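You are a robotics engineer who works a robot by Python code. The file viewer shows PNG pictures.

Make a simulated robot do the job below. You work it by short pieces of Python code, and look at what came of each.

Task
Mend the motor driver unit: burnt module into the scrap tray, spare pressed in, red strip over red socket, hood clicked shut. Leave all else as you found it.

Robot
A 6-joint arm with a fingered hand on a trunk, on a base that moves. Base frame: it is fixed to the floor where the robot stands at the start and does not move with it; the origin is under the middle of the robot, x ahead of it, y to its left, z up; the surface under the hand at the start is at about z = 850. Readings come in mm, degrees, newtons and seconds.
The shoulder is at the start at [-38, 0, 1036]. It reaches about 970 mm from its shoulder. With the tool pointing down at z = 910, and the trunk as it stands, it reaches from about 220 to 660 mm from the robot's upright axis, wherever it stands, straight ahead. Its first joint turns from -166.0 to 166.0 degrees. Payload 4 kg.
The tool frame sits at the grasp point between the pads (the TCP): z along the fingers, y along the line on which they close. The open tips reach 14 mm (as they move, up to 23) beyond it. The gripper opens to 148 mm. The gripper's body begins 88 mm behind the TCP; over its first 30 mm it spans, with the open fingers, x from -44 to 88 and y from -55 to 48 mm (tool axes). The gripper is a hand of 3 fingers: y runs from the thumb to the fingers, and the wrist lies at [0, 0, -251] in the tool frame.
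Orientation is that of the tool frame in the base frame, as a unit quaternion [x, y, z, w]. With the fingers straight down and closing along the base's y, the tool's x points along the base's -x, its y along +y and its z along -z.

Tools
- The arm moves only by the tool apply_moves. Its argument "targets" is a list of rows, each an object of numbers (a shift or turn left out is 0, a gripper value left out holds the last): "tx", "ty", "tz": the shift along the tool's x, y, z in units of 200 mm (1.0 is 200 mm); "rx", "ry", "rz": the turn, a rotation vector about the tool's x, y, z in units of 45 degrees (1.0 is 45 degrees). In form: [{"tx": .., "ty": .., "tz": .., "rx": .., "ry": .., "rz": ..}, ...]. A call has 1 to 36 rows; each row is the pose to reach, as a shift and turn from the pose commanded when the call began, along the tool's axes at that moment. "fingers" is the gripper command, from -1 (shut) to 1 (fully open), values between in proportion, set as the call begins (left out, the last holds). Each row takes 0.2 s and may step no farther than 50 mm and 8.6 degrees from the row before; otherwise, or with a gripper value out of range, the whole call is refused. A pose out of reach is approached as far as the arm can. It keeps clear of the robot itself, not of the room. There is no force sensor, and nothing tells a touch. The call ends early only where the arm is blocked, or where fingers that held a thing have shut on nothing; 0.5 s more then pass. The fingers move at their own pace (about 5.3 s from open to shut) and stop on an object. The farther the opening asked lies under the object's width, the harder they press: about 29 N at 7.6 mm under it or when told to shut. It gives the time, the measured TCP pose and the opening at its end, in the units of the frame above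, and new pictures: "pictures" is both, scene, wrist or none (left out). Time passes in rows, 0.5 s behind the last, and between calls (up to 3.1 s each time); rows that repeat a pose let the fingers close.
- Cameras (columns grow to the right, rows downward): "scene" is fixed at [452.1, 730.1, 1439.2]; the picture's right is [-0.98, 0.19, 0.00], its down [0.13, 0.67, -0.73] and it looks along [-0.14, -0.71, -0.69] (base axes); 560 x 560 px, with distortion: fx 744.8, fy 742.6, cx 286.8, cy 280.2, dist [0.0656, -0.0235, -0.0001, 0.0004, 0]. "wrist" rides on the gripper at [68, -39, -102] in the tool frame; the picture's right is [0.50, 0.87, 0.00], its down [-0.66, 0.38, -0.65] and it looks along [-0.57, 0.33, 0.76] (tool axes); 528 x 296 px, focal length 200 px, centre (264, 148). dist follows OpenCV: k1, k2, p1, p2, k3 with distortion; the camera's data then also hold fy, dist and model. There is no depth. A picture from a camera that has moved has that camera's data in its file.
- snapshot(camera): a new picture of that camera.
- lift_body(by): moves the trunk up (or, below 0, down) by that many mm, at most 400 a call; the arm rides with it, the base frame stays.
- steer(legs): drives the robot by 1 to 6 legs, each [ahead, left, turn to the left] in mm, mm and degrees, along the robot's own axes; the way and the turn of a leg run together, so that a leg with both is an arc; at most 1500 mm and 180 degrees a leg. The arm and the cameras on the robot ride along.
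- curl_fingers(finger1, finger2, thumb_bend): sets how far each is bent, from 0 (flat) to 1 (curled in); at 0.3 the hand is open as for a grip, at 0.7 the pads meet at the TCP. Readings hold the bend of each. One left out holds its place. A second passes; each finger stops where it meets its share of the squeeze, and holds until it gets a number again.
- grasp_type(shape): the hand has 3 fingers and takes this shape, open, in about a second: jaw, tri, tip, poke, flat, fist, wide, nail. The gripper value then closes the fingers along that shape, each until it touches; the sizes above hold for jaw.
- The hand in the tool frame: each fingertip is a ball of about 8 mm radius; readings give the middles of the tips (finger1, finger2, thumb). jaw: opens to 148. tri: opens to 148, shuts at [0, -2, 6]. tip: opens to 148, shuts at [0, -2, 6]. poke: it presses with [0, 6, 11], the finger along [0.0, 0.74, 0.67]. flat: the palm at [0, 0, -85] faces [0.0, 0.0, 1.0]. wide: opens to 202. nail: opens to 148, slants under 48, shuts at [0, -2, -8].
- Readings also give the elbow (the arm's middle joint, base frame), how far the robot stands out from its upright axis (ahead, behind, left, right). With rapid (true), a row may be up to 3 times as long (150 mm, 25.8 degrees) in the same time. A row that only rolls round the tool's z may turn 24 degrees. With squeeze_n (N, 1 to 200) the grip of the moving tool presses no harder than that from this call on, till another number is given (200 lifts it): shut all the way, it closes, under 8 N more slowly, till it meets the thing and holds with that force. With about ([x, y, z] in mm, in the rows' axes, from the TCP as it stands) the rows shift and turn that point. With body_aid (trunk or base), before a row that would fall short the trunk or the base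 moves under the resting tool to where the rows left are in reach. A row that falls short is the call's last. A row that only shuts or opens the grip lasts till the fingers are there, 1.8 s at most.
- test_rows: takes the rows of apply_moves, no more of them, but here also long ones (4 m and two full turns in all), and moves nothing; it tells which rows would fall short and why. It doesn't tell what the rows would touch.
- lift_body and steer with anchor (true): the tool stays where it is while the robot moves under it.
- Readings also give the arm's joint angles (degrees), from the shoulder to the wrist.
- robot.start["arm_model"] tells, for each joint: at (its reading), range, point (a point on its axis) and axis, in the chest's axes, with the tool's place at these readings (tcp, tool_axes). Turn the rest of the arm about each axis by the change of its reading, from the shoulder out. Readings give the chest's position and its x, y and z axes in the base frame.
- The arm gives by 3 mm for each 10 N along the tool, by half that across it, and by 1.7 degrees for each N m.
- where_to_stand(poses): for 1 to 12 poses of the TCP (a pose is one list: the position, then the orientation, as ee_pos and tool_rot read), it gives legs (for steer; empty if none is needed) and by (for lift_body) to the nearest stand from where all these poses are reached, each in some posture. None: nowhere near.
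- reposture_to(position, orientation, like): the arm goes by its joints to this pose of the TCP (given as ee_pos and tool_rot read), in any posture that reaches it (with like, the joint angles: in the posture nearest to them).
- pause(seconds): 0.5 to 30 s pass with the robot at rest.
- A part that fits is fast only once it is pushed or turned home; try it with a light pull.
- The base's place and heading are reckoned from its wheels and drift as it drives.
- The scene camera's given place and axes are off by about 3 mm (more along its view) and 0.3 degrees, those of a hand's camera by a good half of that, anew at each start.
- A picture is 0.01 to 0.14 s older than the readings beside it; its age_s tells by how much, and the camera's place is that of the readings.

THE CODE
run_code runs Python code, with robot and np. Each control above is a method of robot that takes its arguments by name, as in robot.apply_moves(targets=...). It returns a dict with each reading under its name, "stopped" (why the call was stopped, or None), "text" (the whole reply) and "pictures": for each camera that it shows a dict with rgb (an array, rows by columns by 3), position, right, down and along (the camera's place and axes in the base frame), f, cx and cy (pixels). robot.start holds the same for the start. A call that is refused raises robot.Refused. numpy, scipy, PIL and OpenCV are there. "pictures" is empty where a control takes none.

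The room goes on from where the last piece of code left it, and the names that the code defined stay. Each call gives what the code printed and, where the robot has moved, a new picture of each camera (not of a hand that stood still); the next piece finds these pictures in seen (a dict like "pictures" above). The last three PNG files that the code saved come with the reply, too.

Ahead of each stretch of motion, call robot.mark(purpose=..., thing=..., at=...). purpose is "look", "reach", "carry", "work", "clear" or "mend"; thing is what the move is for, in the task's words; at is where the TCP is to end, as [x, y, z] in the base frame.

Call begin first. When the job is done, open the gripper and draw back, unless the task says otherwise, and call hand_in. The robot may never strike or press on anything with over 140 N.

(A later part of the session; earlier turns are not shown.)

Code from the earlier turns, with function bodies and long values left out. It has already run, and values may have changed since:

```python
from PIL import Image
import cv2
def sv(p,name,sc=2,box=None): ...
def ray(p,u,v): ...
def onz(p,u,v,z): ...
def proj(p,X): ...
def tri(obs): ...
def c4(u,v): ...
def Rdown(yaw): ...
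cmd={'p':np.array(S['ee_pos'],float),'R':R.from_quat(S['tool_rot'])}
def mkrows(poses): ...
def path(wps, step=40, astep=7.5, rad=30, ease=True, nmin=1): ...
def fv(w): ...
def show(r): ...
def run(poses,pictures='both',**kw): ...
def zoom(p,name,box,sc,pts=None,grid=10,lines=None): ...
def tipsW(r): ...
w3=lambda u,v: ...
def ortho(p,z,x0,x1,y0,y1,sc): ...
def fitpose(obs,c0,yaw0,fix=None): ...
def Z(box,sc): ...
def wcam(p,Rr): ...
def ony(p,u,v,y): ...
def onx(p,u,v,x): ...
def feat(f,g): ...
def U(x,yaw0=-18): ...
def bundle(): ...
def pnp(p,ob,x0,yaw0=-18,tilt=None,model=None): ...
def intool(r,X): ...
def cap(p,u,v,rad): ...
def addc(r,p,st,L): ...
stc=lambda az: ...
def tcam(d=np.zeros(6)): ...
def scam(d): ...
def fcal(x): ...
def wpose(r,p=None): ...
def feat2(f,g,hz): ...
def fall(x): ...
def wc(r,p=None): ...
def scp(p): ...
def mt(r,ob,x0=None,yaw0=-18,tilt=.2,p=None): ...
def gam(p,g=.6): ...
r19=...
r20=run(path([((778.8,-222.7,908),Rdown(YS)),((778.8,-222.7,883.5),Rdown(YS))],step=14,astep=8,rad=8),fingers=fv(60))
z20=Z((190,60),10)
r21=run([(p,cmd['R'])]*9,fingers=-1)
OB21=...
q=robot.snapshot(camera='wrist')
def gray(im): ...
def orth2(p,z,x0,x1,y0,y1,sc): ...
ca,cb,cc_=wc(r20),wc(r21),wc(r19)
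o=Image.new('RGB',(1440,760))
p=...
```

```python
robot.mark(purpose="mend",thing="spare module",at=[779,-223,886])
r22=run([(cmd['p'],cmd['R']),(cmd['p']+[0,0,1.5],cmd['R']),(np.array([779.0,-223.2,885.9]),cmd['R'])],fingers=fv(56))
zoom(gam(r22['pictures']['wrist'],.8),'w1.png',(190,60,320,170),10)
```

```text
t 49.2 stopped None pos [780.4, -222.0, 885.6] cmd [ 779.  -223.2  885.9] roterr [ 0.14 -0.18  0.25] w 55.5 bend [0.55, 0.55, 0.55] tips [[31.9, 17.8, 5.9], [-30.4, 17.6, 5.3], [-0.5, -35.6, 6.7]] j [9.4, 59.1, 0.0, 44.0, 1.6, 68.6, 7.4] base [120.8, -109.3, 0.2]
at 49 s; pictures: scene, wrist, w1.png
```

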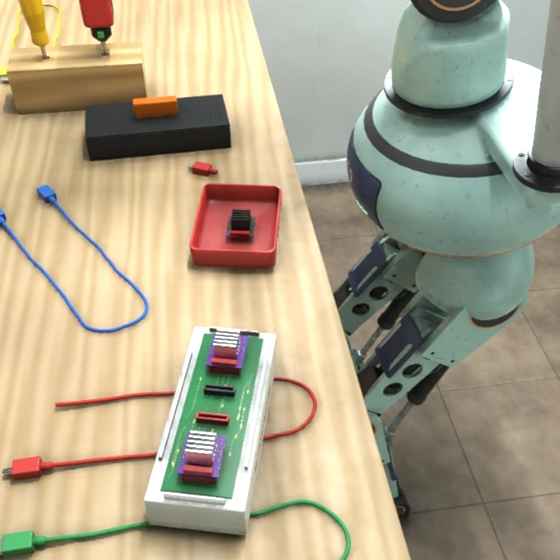

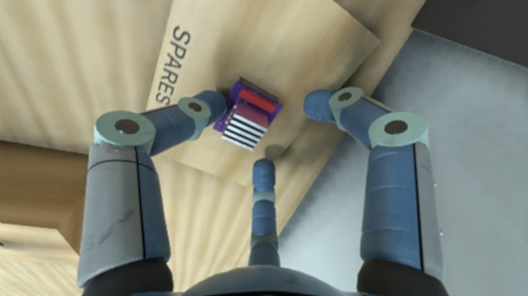

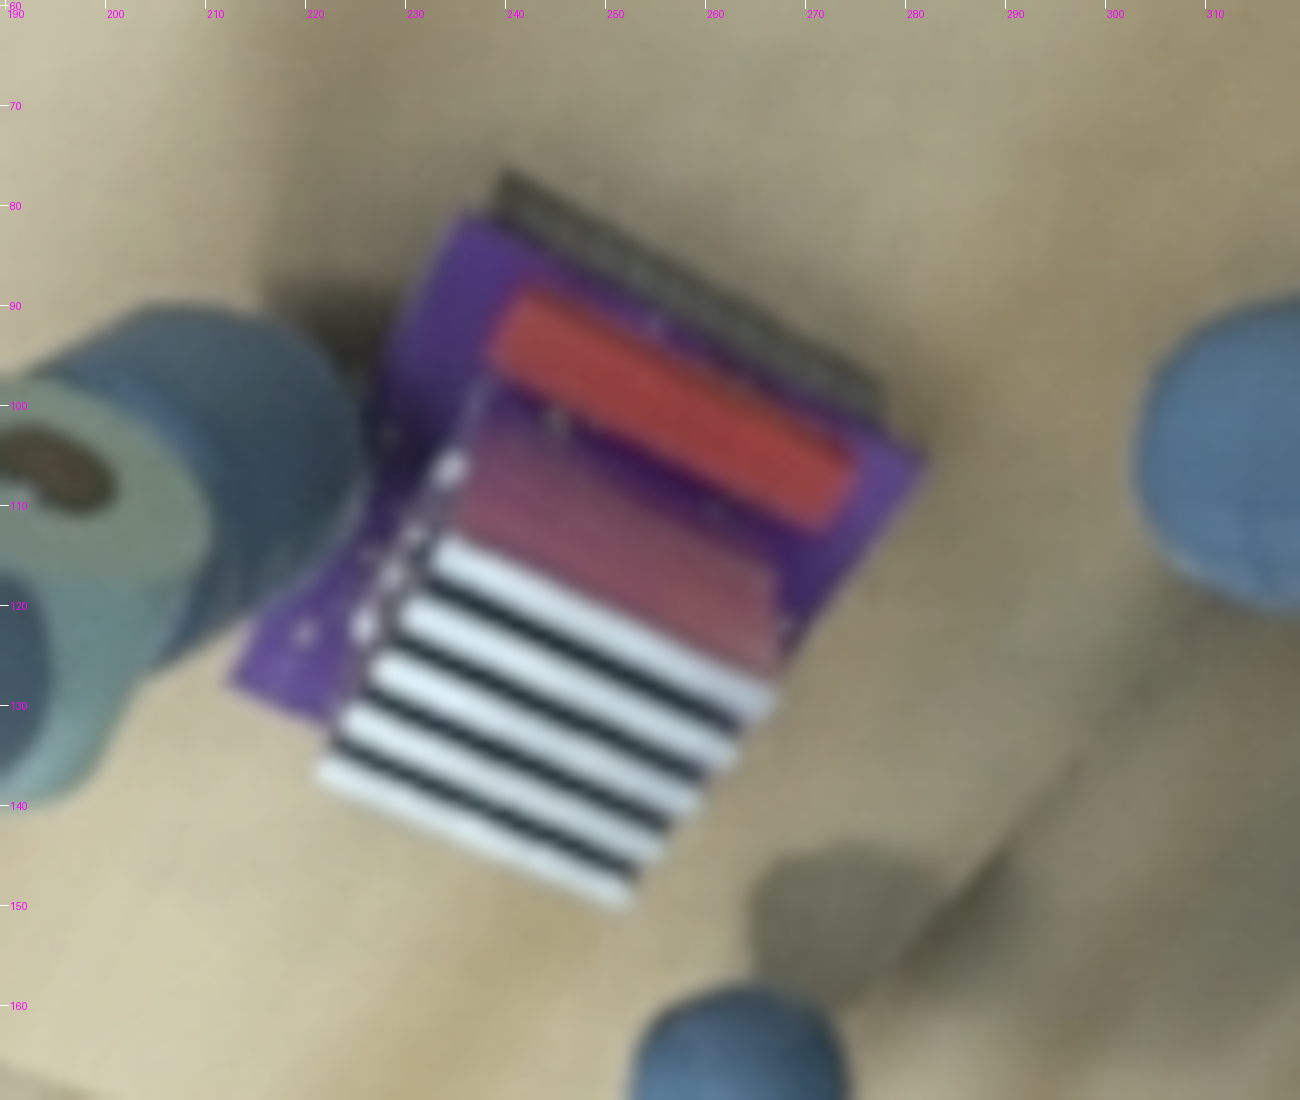

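```python
OB22=[(('p',0,-1,-1),z20(220,686)),(('p',0,-1,1),z20(460,215)),(('p',0,1,1),z20(930,465)),
(('h',0,-1,-1),z20(309,781)),(('h',0,-1,1),z20(444,535)),(('h',0,1,1),z20(784,697)),(('h',0,1,-1),z20(623,915))]
x22=mt(r22,OB22,x0=(770,-218,870))
```

```text
world [ 767.3  -221.66  870.37    0.05   -0.      0.59] rms 0.22 in tool [ -2.67 -12.95  15.35] rel rot(unit axes) [-0.18  0.17 -0.1 ] tcp [ 780.4  -223.01  885.77]
at 49 s; pictures: none, as the robot has not moved
```

```python
r23=run([(cmd['p']+cmd['R'].apply([-2.8,-0.7,0]),cmd['R'])])
def track(pa,pb,ob,win=15):
    A=cv2.cvtColor(pa['rgb'],cv2.COLOR_RGB2GRAY);B=cv2.cvtColor(pb['rgb'],cv2.COLOR_RGB2GRAY)
    pts=np.array([o[1] for o in ob],np.float32)[:,None]
    q,st,er=cv2.calcOpticalFlowPyrLK(A,B,pts,None,winSize=(win,win),maxLevel=1)
    print((q-pts)[:,0].ravel())
    return [(o[0],tuple(a_[0])) for o,a_ in zip(ob,q)]
x23=mt(r23,track(r22['pictures']['wrist'],r23['pictures']['wrist'],OB22),x0=(770,-218,870))
zoom(gam(r23['pictures']['wrist'],.8),'w1.png',(190,60,320,170),10)
```

```text
t 49.7 stopped None pos [779.4, -224.8, 886.8] cmd [ 777.49 -225.66  885.9 ] roterr [ 0.14 -0.18  0.25] w 55.5 bend [0.55, 0.55, 0.55] tips [[31.9, 17.8, 5.9], [-30.4, 17.6, 5.3], [-0.5, -35.6, 6.7]] j [9.6, 58.8, 0.0, 44.6, 1.6, 68.3, 7.2] base [120.8, -109.3, 0.2]
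[ 1.68 -0.96  2.51 -2.08  3.6  -1.4   2.32 -1.74  2.49 -2.15  2.9  -1.7   2.08 -1.69]
world [ 767.55 -221.27  871.33    0.03   -0.06    0.48] rms 0.28 in tool [ -0.41 -12.28  14.72] rel rot(unit axes) [-0.26  0.07 -0.22] tcp [ 779.34 -224.59  886.07]
at 50 s; pictures: scene, wrist, w1.png
```

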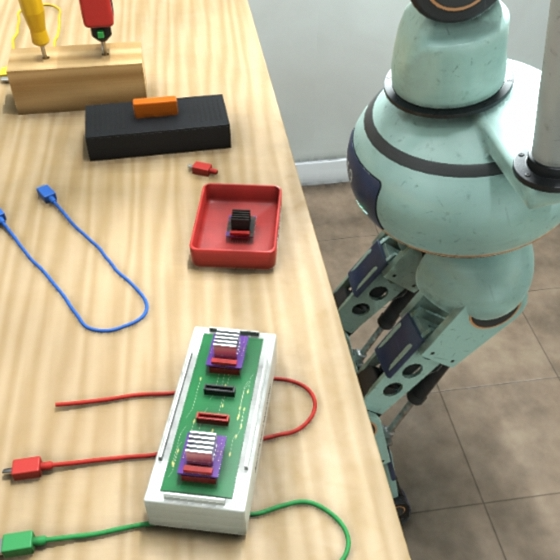

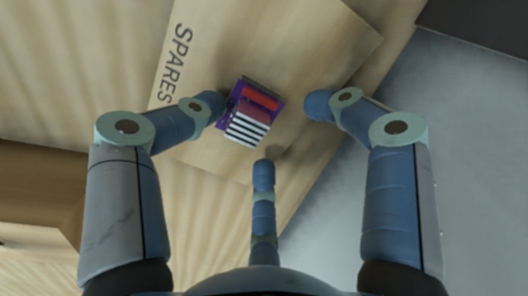

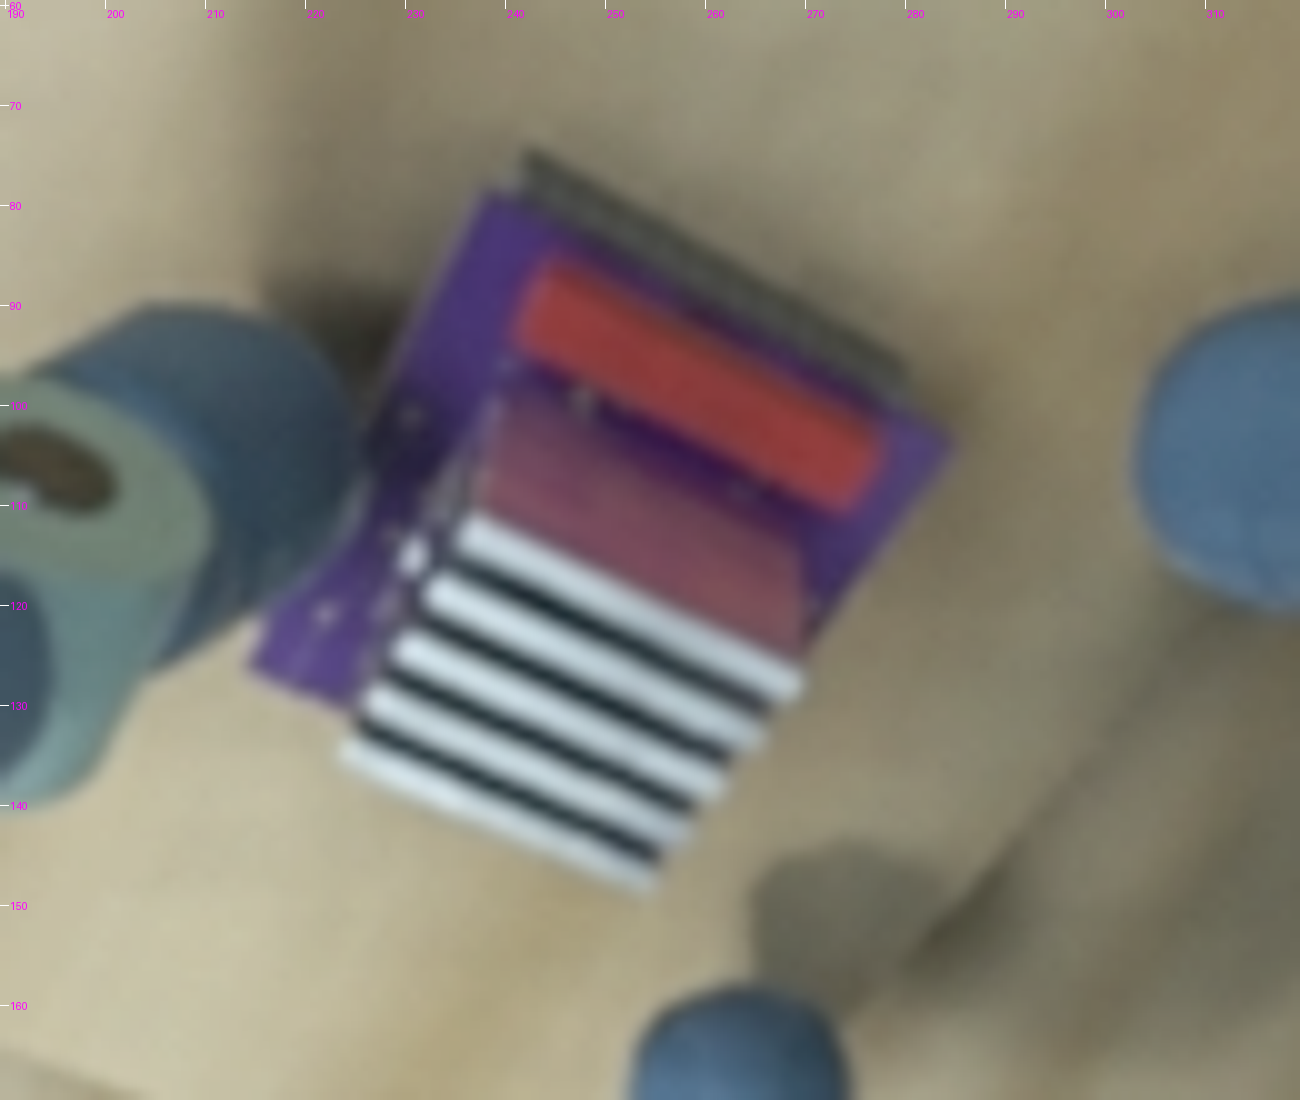

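```python
robot.mark(purpose="reach",thing="spare module",at=[778,-225,886])
r24=run([(cmd['p'],cmd['R'])],fingers=-1)
zoom(gam(r24['pictures']['wrist'],.8),'w1.png',(190,60,320,170),10)
```

```text
t 51.6 stopped None pos [779.4, -224.5, 886.8] cmd [ 777.49 -225.66  885.9 ] roterr [ 0.14 -0.18  0.25] w 30.4 bend [0.68, 0.71, 0.6] tips [[10.0, 9.2, 3.7], [-6.0, 6.9, 1.0], [-0.6, -24.8, 4.9]] j [9.6, 58.9, 0.0, 44.5, 1.6, 68.4, 7.1] base [120.8, -109.3, 0.2]
at 52 s; pictures: scene, wrist, w1.png
```

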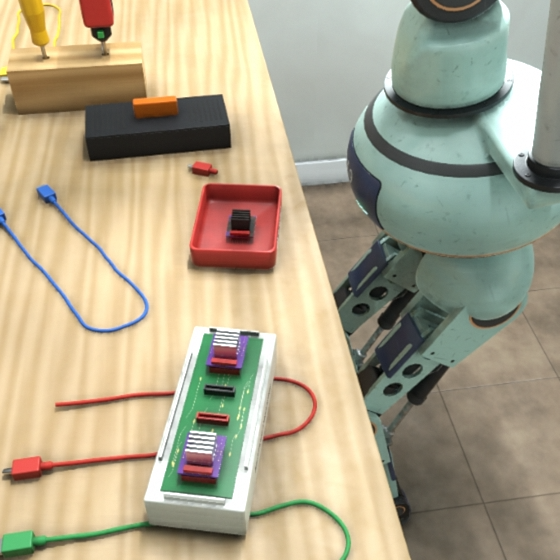

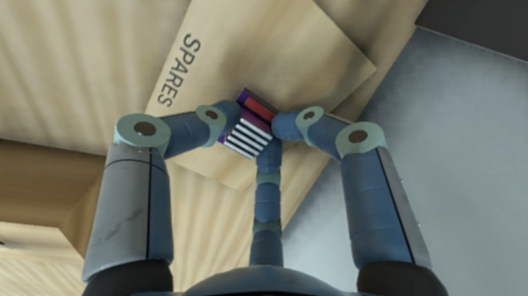

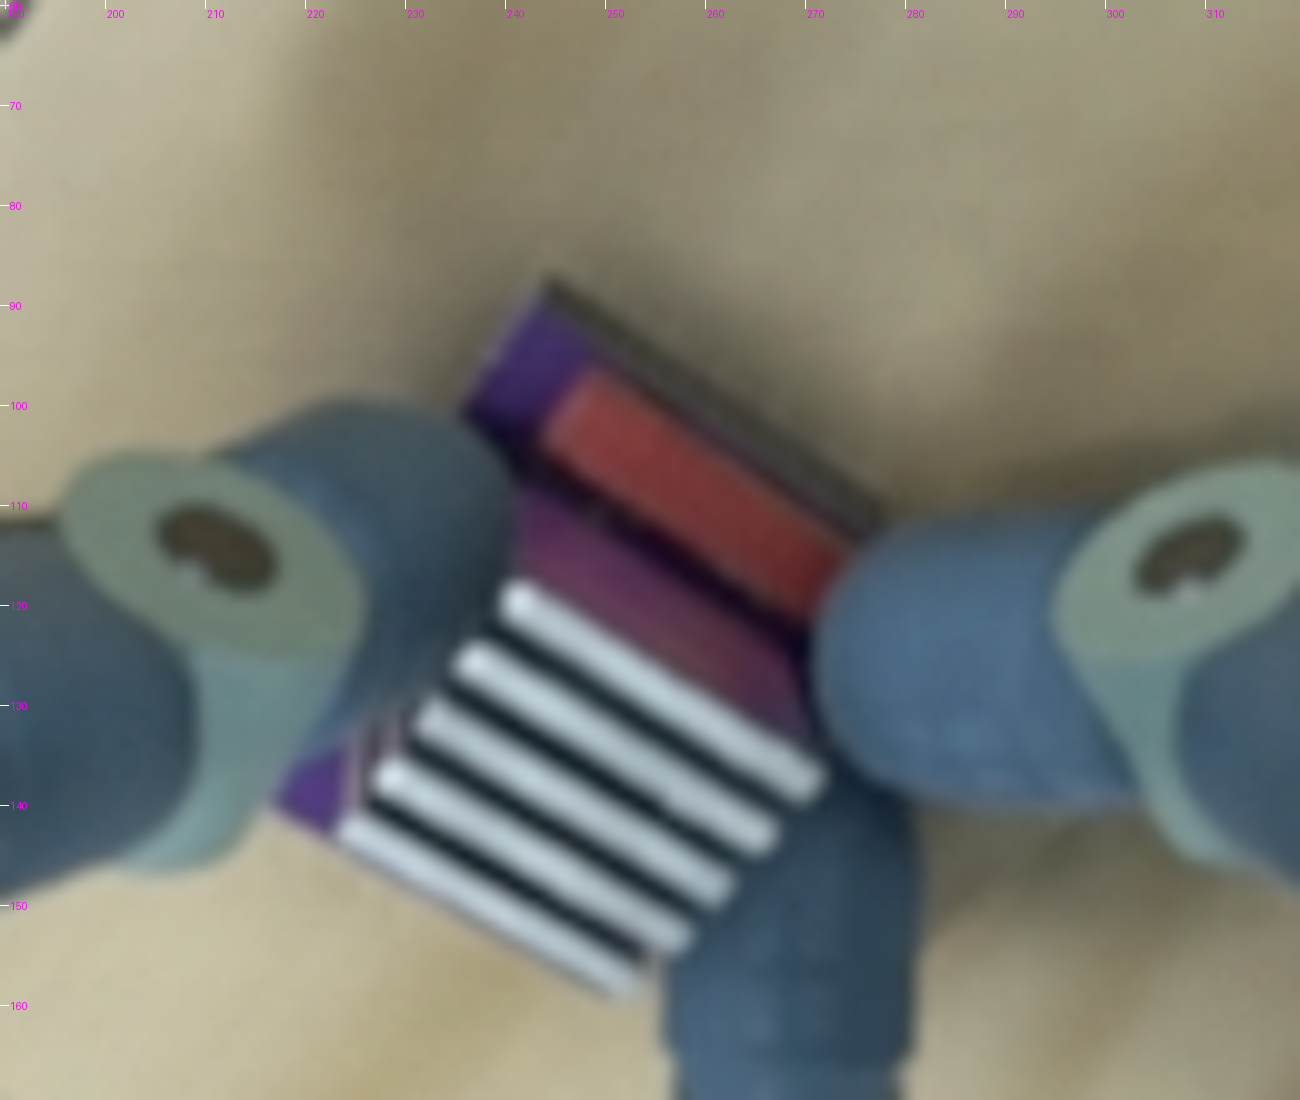

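```python
OB24=[(('p',0,-1,-1),z20(266,806)),(('p',0,-1,1),z20(540,296)),
(('h',0,-1,-1),z20(333,836)),(('h',0,-1,1),z20(516,575)),(('h',0,1,1),z20(830,777)),(('h',0,1,-1),z20(622,1001))]
x24=mt(r24,OB24,x0=(770,-218,870),tilt=30)
q=robot.snapshot(camera='wrist');w24=q['pictures']['wrist']
sv(w24,'w.png',3)
o=Image.new('RGB',(1500,720))
for i,p in enumerate([wc(r23),wc(r24,w24)]): o.paste(ortho(p,858,640,880,-340,-90,3),(750*i,0))
o.save('o.png')
zoom(gam(w24,.8),'w1.png',(190,60,320,170),10)
```

```text
world [ 770.72 -228.73  875.06  -10.77  -10.12   -2.32] rms 1.05 in tool [-6.77 -6.95 10.95] rel rot(unit axes) [-11.13  -9.96  -3.01] tcp [ 779.33 -224.38  886.06]
at 52 s; pictures: w.png, o.png, w1.png
```

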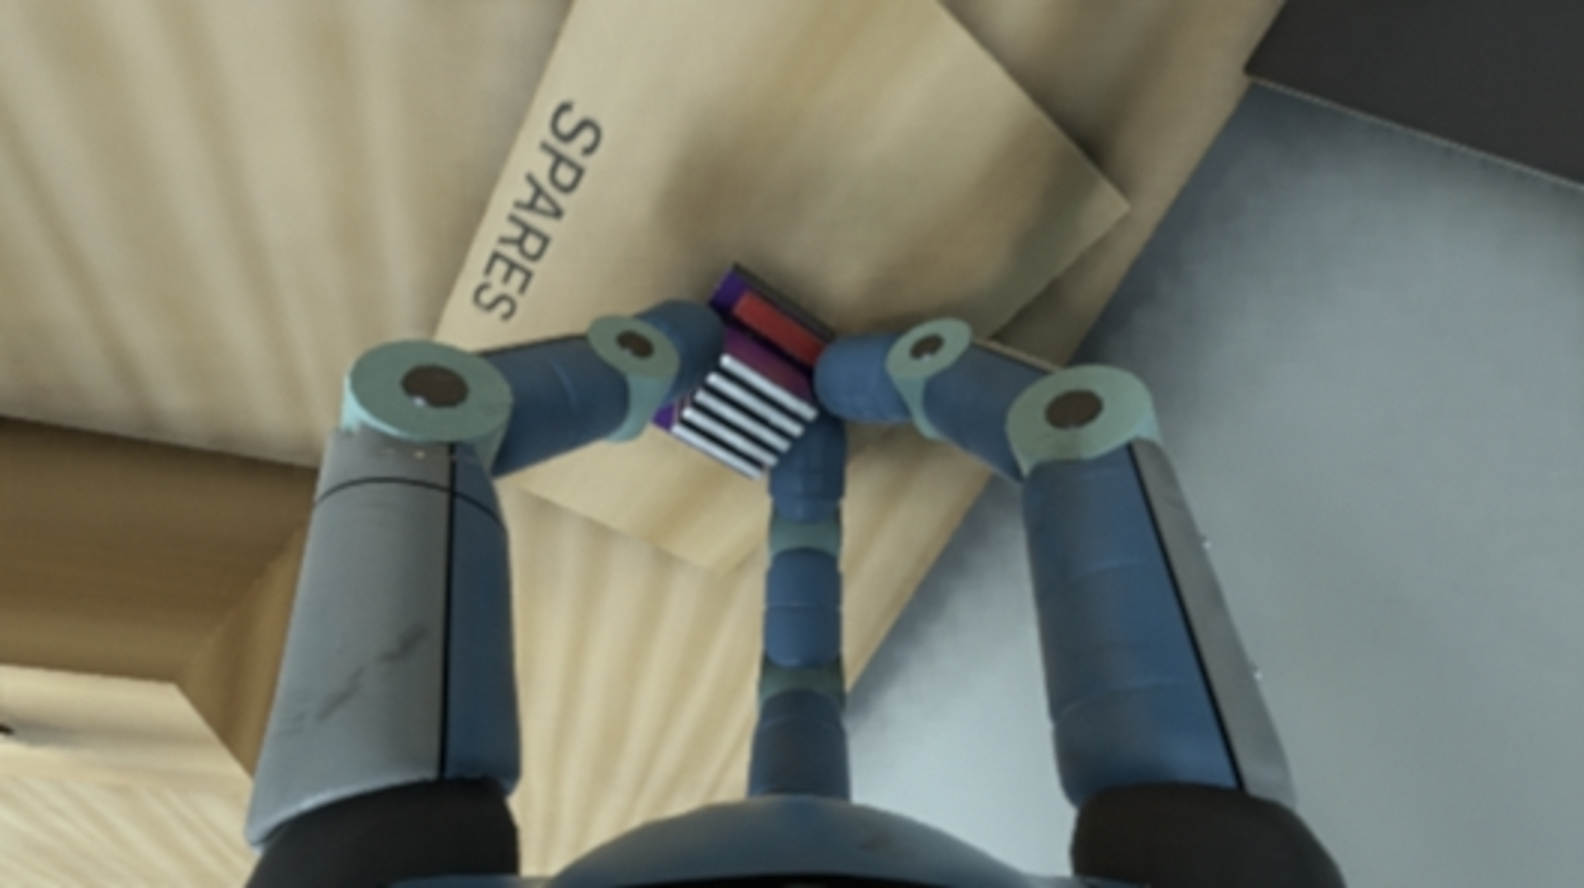

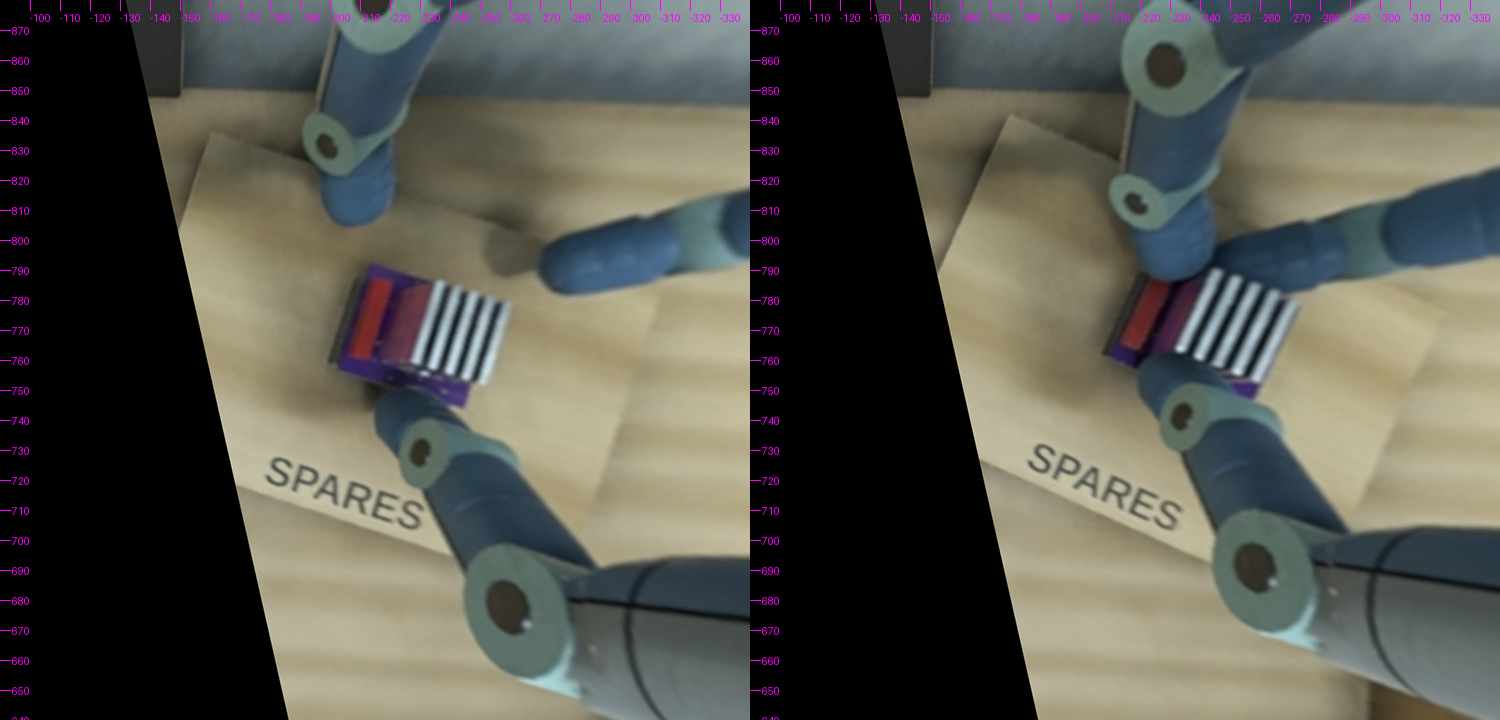

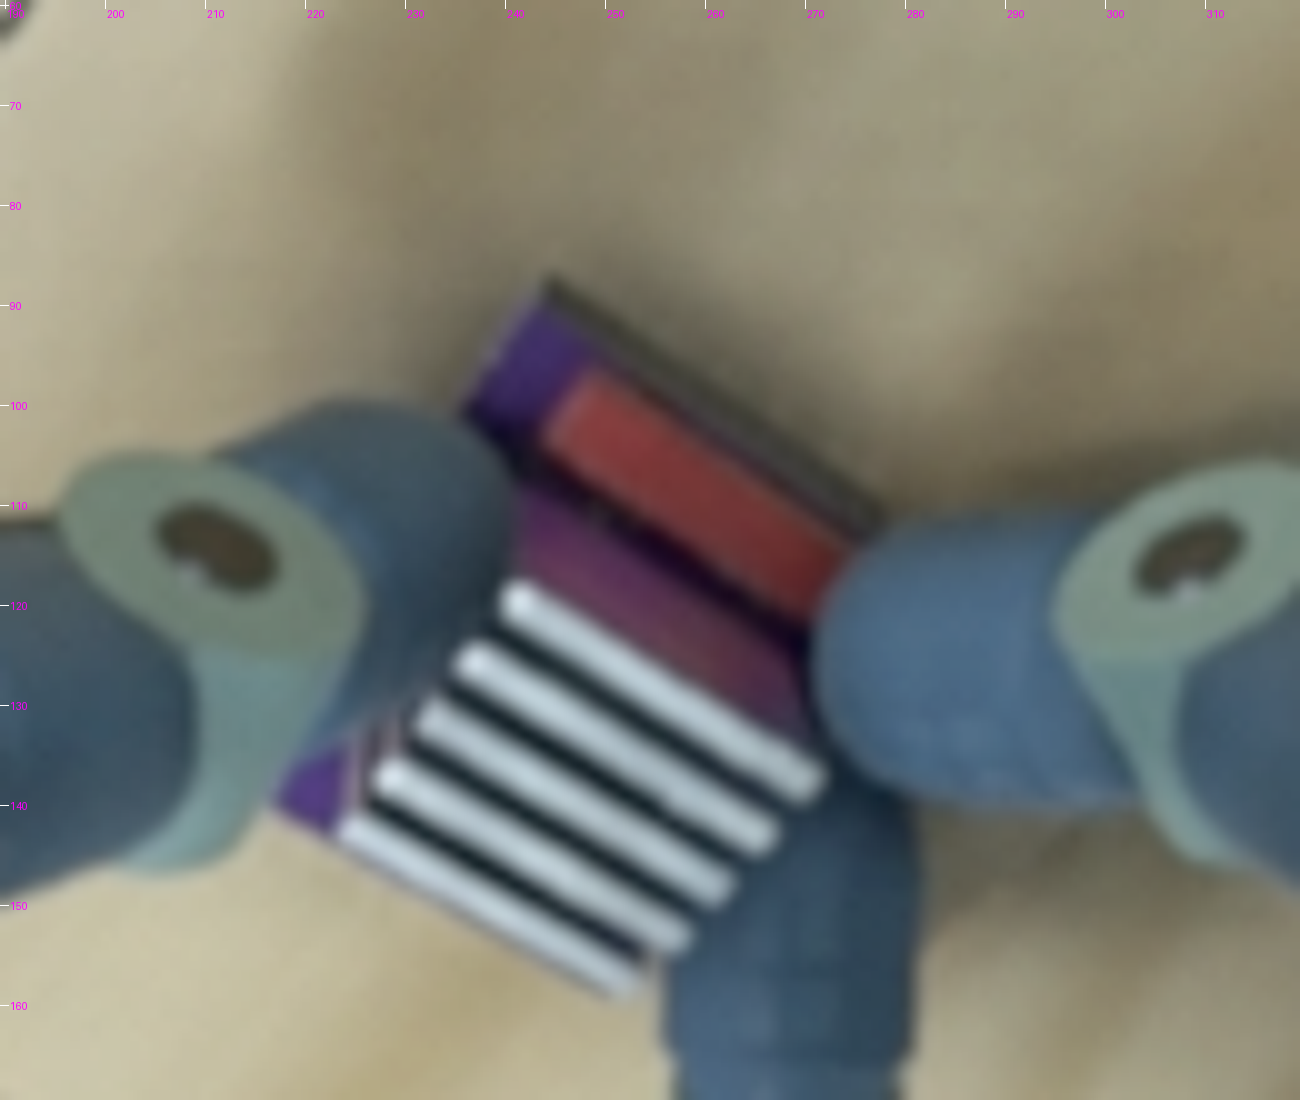

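```python
robot.mark(purpose="mend",thing="spare module",at=[781,-233,886])
r25=run([(cmd['p'],cmd['R'])],fingers=fv(62),squeeze_n=6)
zoom(gam(r25['pictures']['wrist'],.8),'w1.png',(190,60,320,170),10)
```

```text
t 52.8 stopped None pos [779.2, -224.9, 886.8] cmd [ 777.49 -225.66  885.9 ] roterr [ 0.14 -0.18  0.25] w 61.5 bend [0.54, 0.54, 0.53] tips [[32.2, 19.5, 6.3], [-33.3, 19.2, 4.6], [-0.4, -39.2, 5.6]] j [9.6, 58.8, 0.0, 44.6, 1.6, 68.3, 7.2] base [120.8, -109.3, 0.2]
at 53 s; pictures: scene, wrist, w1.png
```

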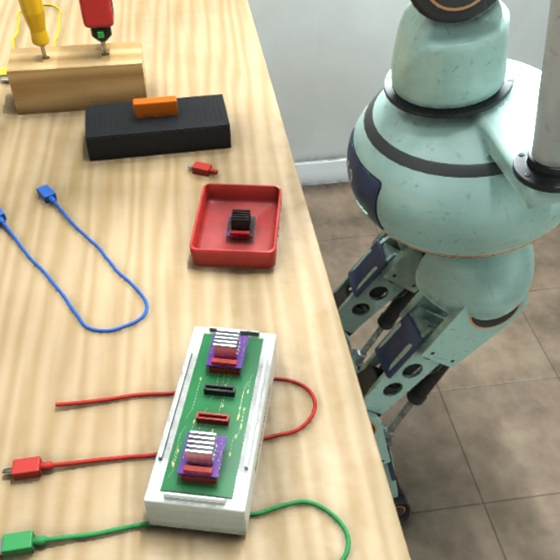

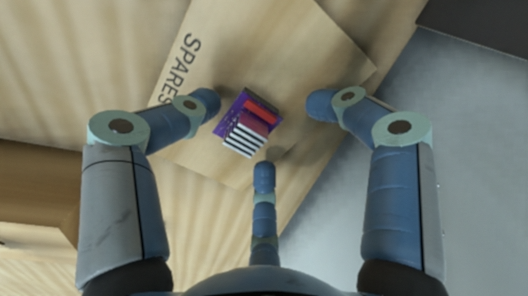

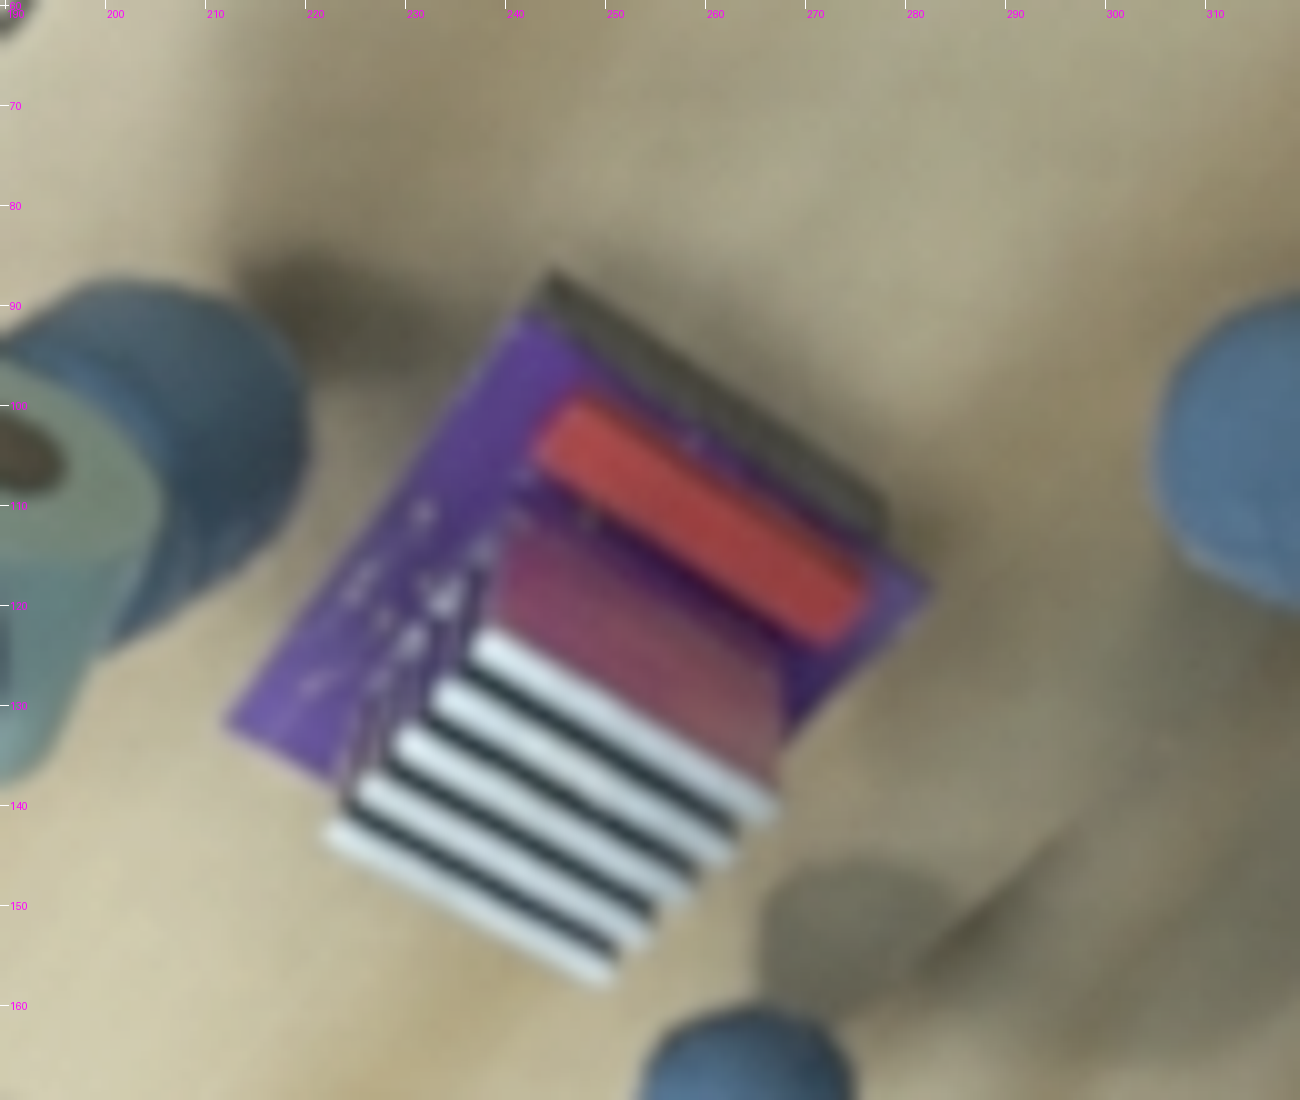

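```python
OB25=[(('p',0,-1,-1),z20(216,725)),(('p',0,-1,1),z20(522,313)),(('p',0,1,1),z20(937,592)),
(('h',0,-1,-1),z20(316,843)),(('h',0,-1,1),z20(487,624)),(('h',0,1,1),z20(786,805)),(('h',0,1,-1),z20(602,993))]
x25=mt(r25,OB25,x0=(770,-218,870),tilt=30)
x25=mt(r25,OB25,x0=(770,-218,870))
c=wc(r25);cen=x25[:3];yaw=-18+x25[5]
YS=yaw-90-0.2
tgt=cen-Rdown(YS).apply([0,-14.0,15.3]);d=tgt-c['tp'];print(d,YS)
d[2]=np.clip(d[2],-.5,.8)
r26=run(path([(cmd['p']+d,Rdown(YS))],step=6,astep=5))
zoom(gam(r26['pictures']['wrist'],.8),'w1.png',(190,60,320,170),10)
```

```text
world [ 767.64 -229.51  870.89    0.41    0.15   -6.44] rms 0.2 in tool [-8.11 -9.65 15.07] rel rot(unit axes) [ 0.12  0.24 -7.14] tcp [ 779.22 -224.7   886.02]
world [ 767.64 -229.61  870.87    0.04    0.01   -6.47] rms 0.21 in tool [-8.21 -9.62 15.09] rel rot(unit axes) [-0.25  0.1  -7.17] tcp [ 779.22 -224.7   886.02]
[  1.14 -10.76   0.15] -114.67038714034824
t 53.5 stopped None pos [779.3, -234.5, 886.1] cmd [ 778.63 -236.42  886.05] roterr [ 0.06 -0.1   0.33] w 62.1 bend [0.53, 0.54, 0.53] tips [[34.2, 19.4, 5.8], [-33.2, 18.8, 6.4], [-0.4, -39.2, 5.6]] j [10.5, 59.5, 0.0, 43.2, 1.7, 69.1, 13.4] base [120.8, -109.3, 0.2]
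at 54 s; pictures: scene, wrist, w1.png
```

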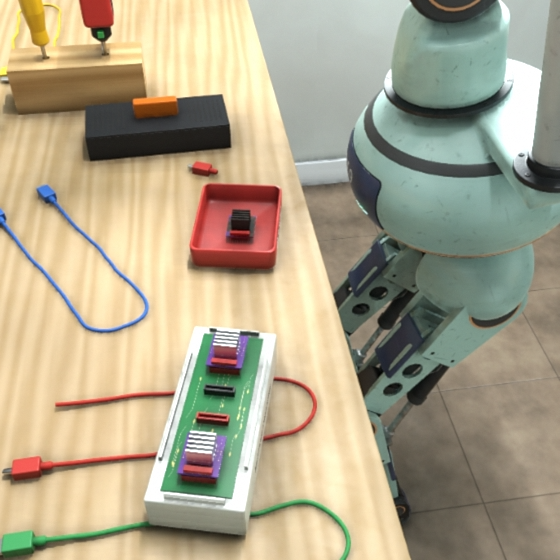

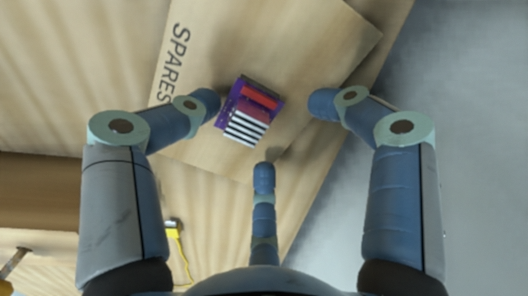

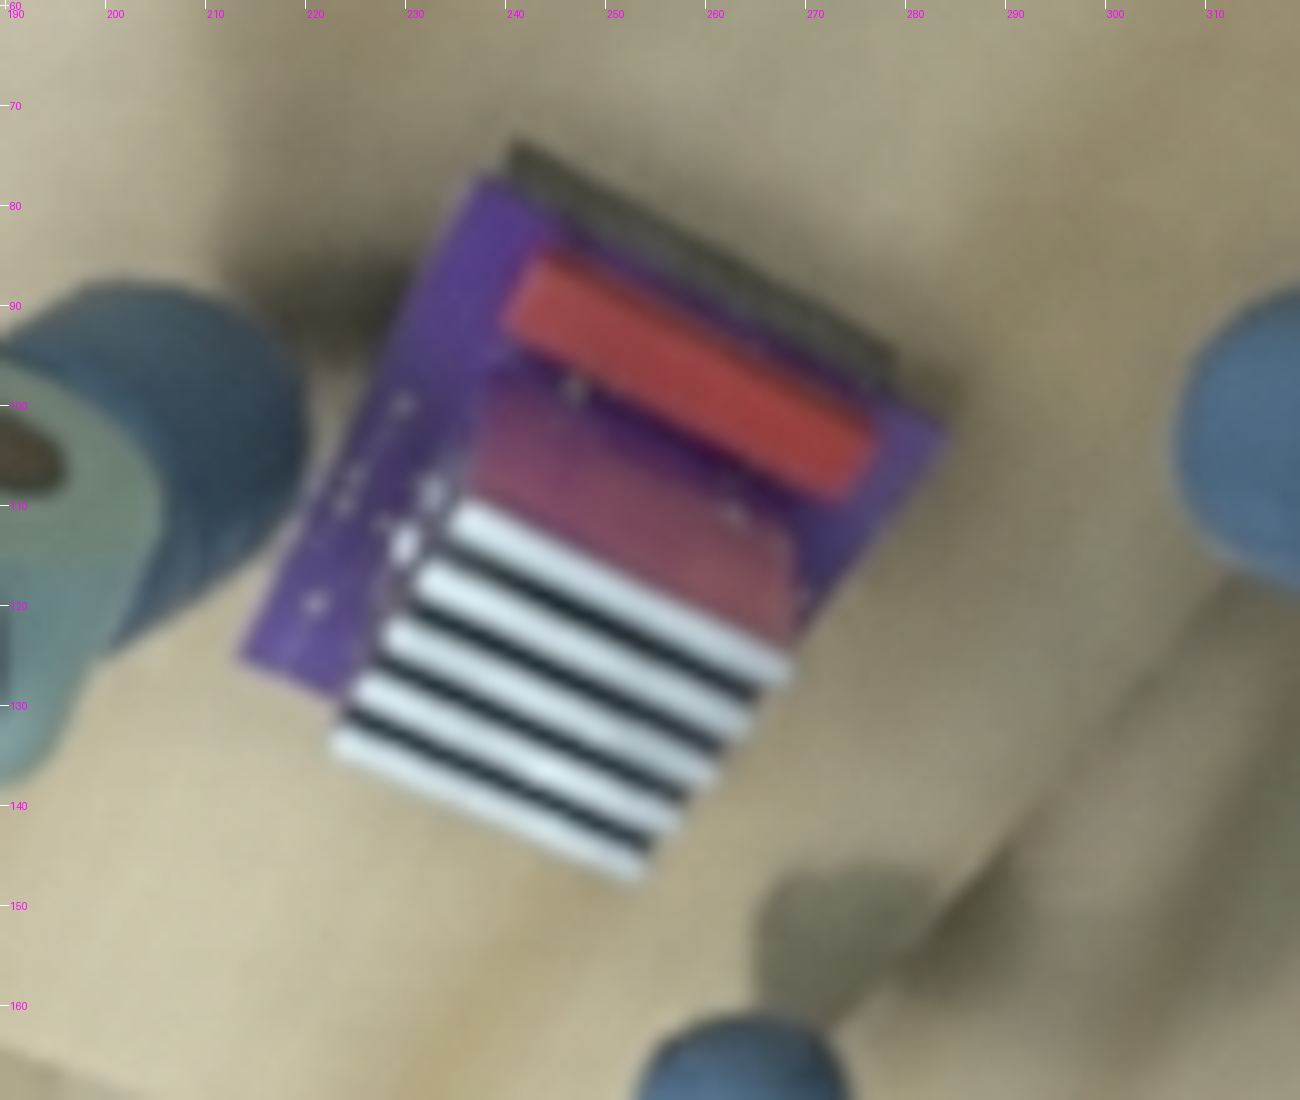

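```python
x26=mt(r26,track(r22['pictures']['wrist'],r26['pictures']['wrist'],OB22),x0=(770,-218,870))
r27=run([(cmd['p']+cmd['R'].apply([0,.4,0]),cmd['R'])]*12,fingers=-1,squeeze_n=6)
zoom(gam(r27['pictures']['wrist'],.8),'w1.png',(190,60,320,170),10)
```

```text
[  0.24  -4.2    1.56  -2.75   4.08  -2.51   1.28  -2.93   1.44  -3.63   1.89  -3.01 -51.58 -22.42]
world [ 760.51 -238.25  854.79    0.48   -0.02  -21.59] rms 12.14 in tool [-10.78 -15.71  31.54] rel rot(unit axes) [  0.25   0.07 -15.27] tcp [ 779.16 -234.99  886.4 ]
t 58.5 stopped None pos [781.1, -235.5, 885.2] cmd [ 779.   -236.58  886.05] roterr [ 0.12 -0.19  0.43] w 26.1 bend [0.7, 0.71, 0.57] tips [[8.7, 4.6, 2.9], [-5.3, 5.5, 4.5], [0.2, -30.0, 5.4]] j [10.5, 59.8, 0.0, 42.7, 1.7, 69.4, 13.3] base [120.8, -109.3, 0.2]
at 59 s; pictures: scene, wrist, w1.png
```

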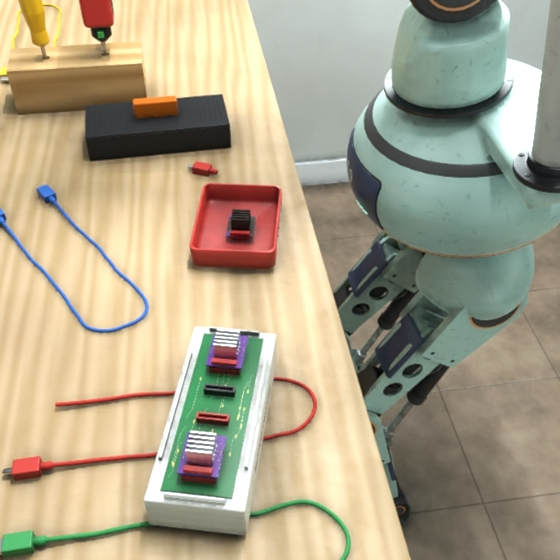

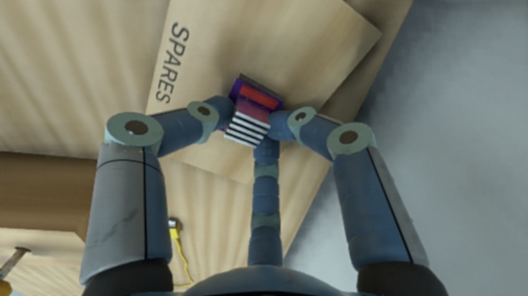

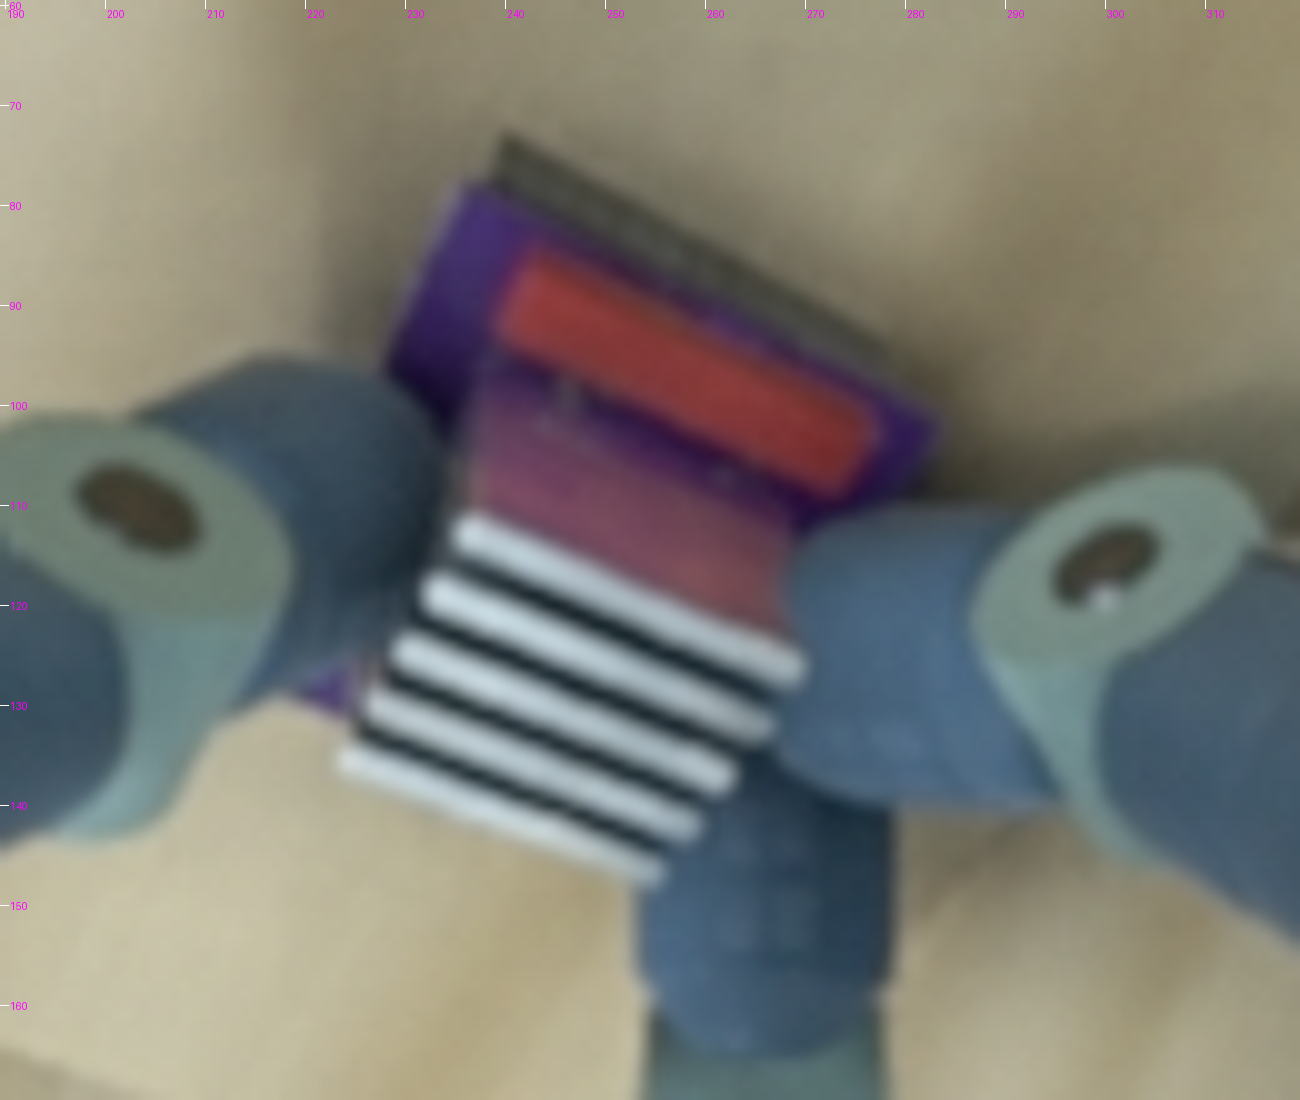

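```python
robot.mark(purpose="carry",thing="spare module",at=[447,313,936])
r28=run(path([(cmd['p']+[0,0,28],cmd['R'])],step=6))
zoom(gam(r28['pictures']['wrist'],.8),'w1.png',(190,50,320,170),10)
```

```text
t 60.1 stopped None pos [779.9, -236.0, 914.2] cmd [ 779.   -236.58  914.05] roterr [ 0.12 -0.19  0.43] w 26.0 bend [0.7, 0.71, 0.57] tips [[8.7, 4.6, 2.9], [-4.2, 4.6, 4.8], [0.2, -30.0, 5.4]] j [10.6, 57.8, 0.0, 42.0, 1.7, 72.0, 13.3] base [120.8, -109.3, 0.2]
at 60 s; pictures: scene, wrist, w1.png
```

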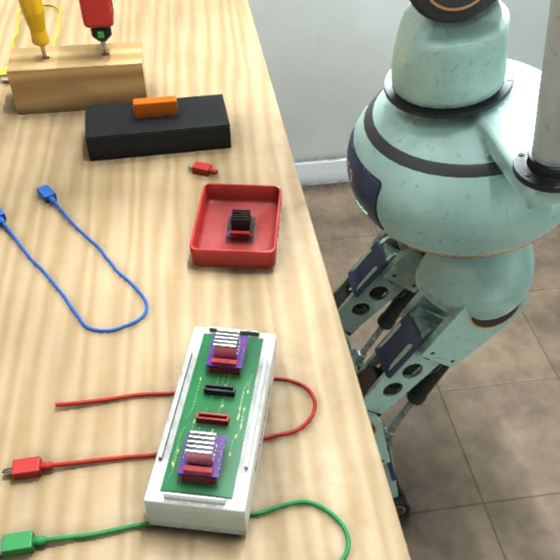

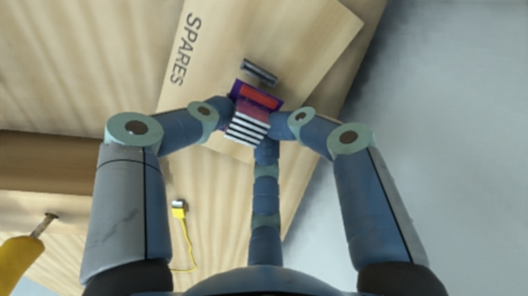

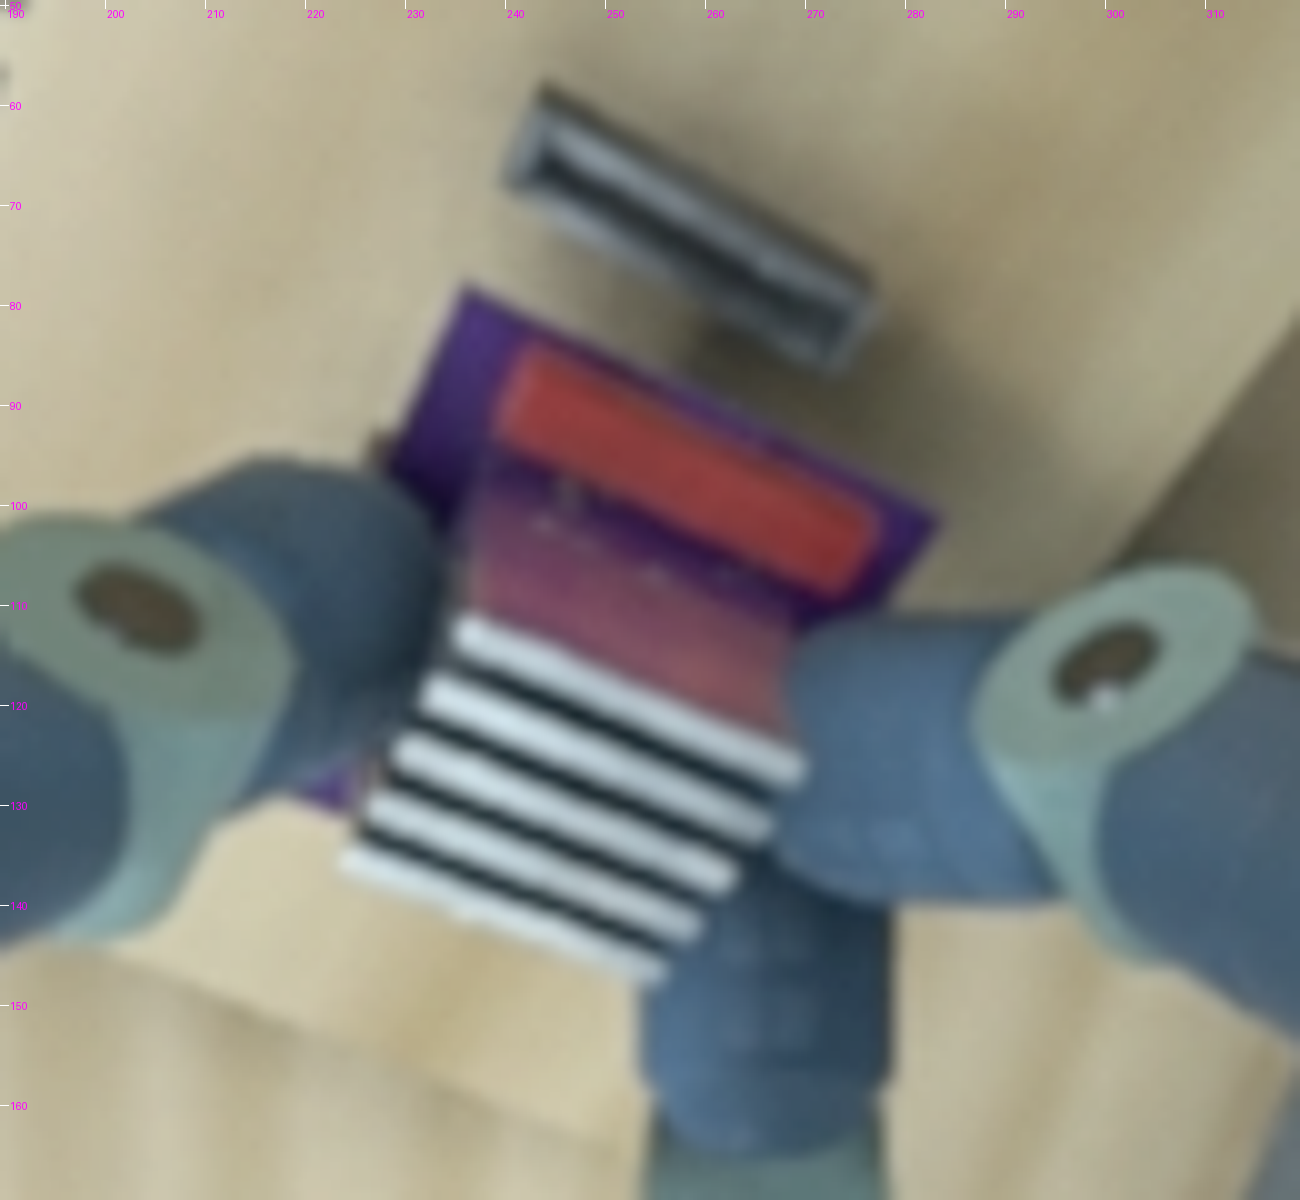

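```python
z28=Z((190,50),10)
OB28=[(('p',0,-1,1),z28(459,291)),(('p',0,1,1),z28(945,523)),
(('h',0,-1,-1),z28(333,870)),(('h',0,-1,1),z28(462,611)),(('h',0,1,1),z28(812,762)),(('h',0,1,-1),z28(657,988))]
x28=mt(r28,OB28,x0=(770,-218,900),tilt=30)
OB26=[(('p',0,-1,-1),z20(230,659)),(('p',0,-1,1),z20(474,180)),(('p',0,1,1),z20(951,437)),
(('h',0,-1,-1),z20(322,753)),(('h',0,-1,1),z20(462,496)),(('h',0,1,1),z20(802,667)),(('h',0,1,-1),z20(638,888))]
x26=mt(r26,OB26,x0=(770,-218,870),tilt=30)
```

```text
world [ 767.78 -231.63  898.91    0.09    1.96   -4.3 ] rms 0.18 in tool [ -0.35 -12.96  15.32] rel rot(unit axes) [-0.24  2.08  1.96] tcp [ 779.68 -236.68  914.25]
world [ 767.22 -229.76  870.9     0.21   -0.08   -6.49] rms 0.16 in tool [ -0.22 -13.06  15.48] rel rot(unit axes) [-0.    0.03 -0.17] tcp [ 779.16 -234.99  886.4 ]
at 60 s; pictures: none, as the robot has not moved
```

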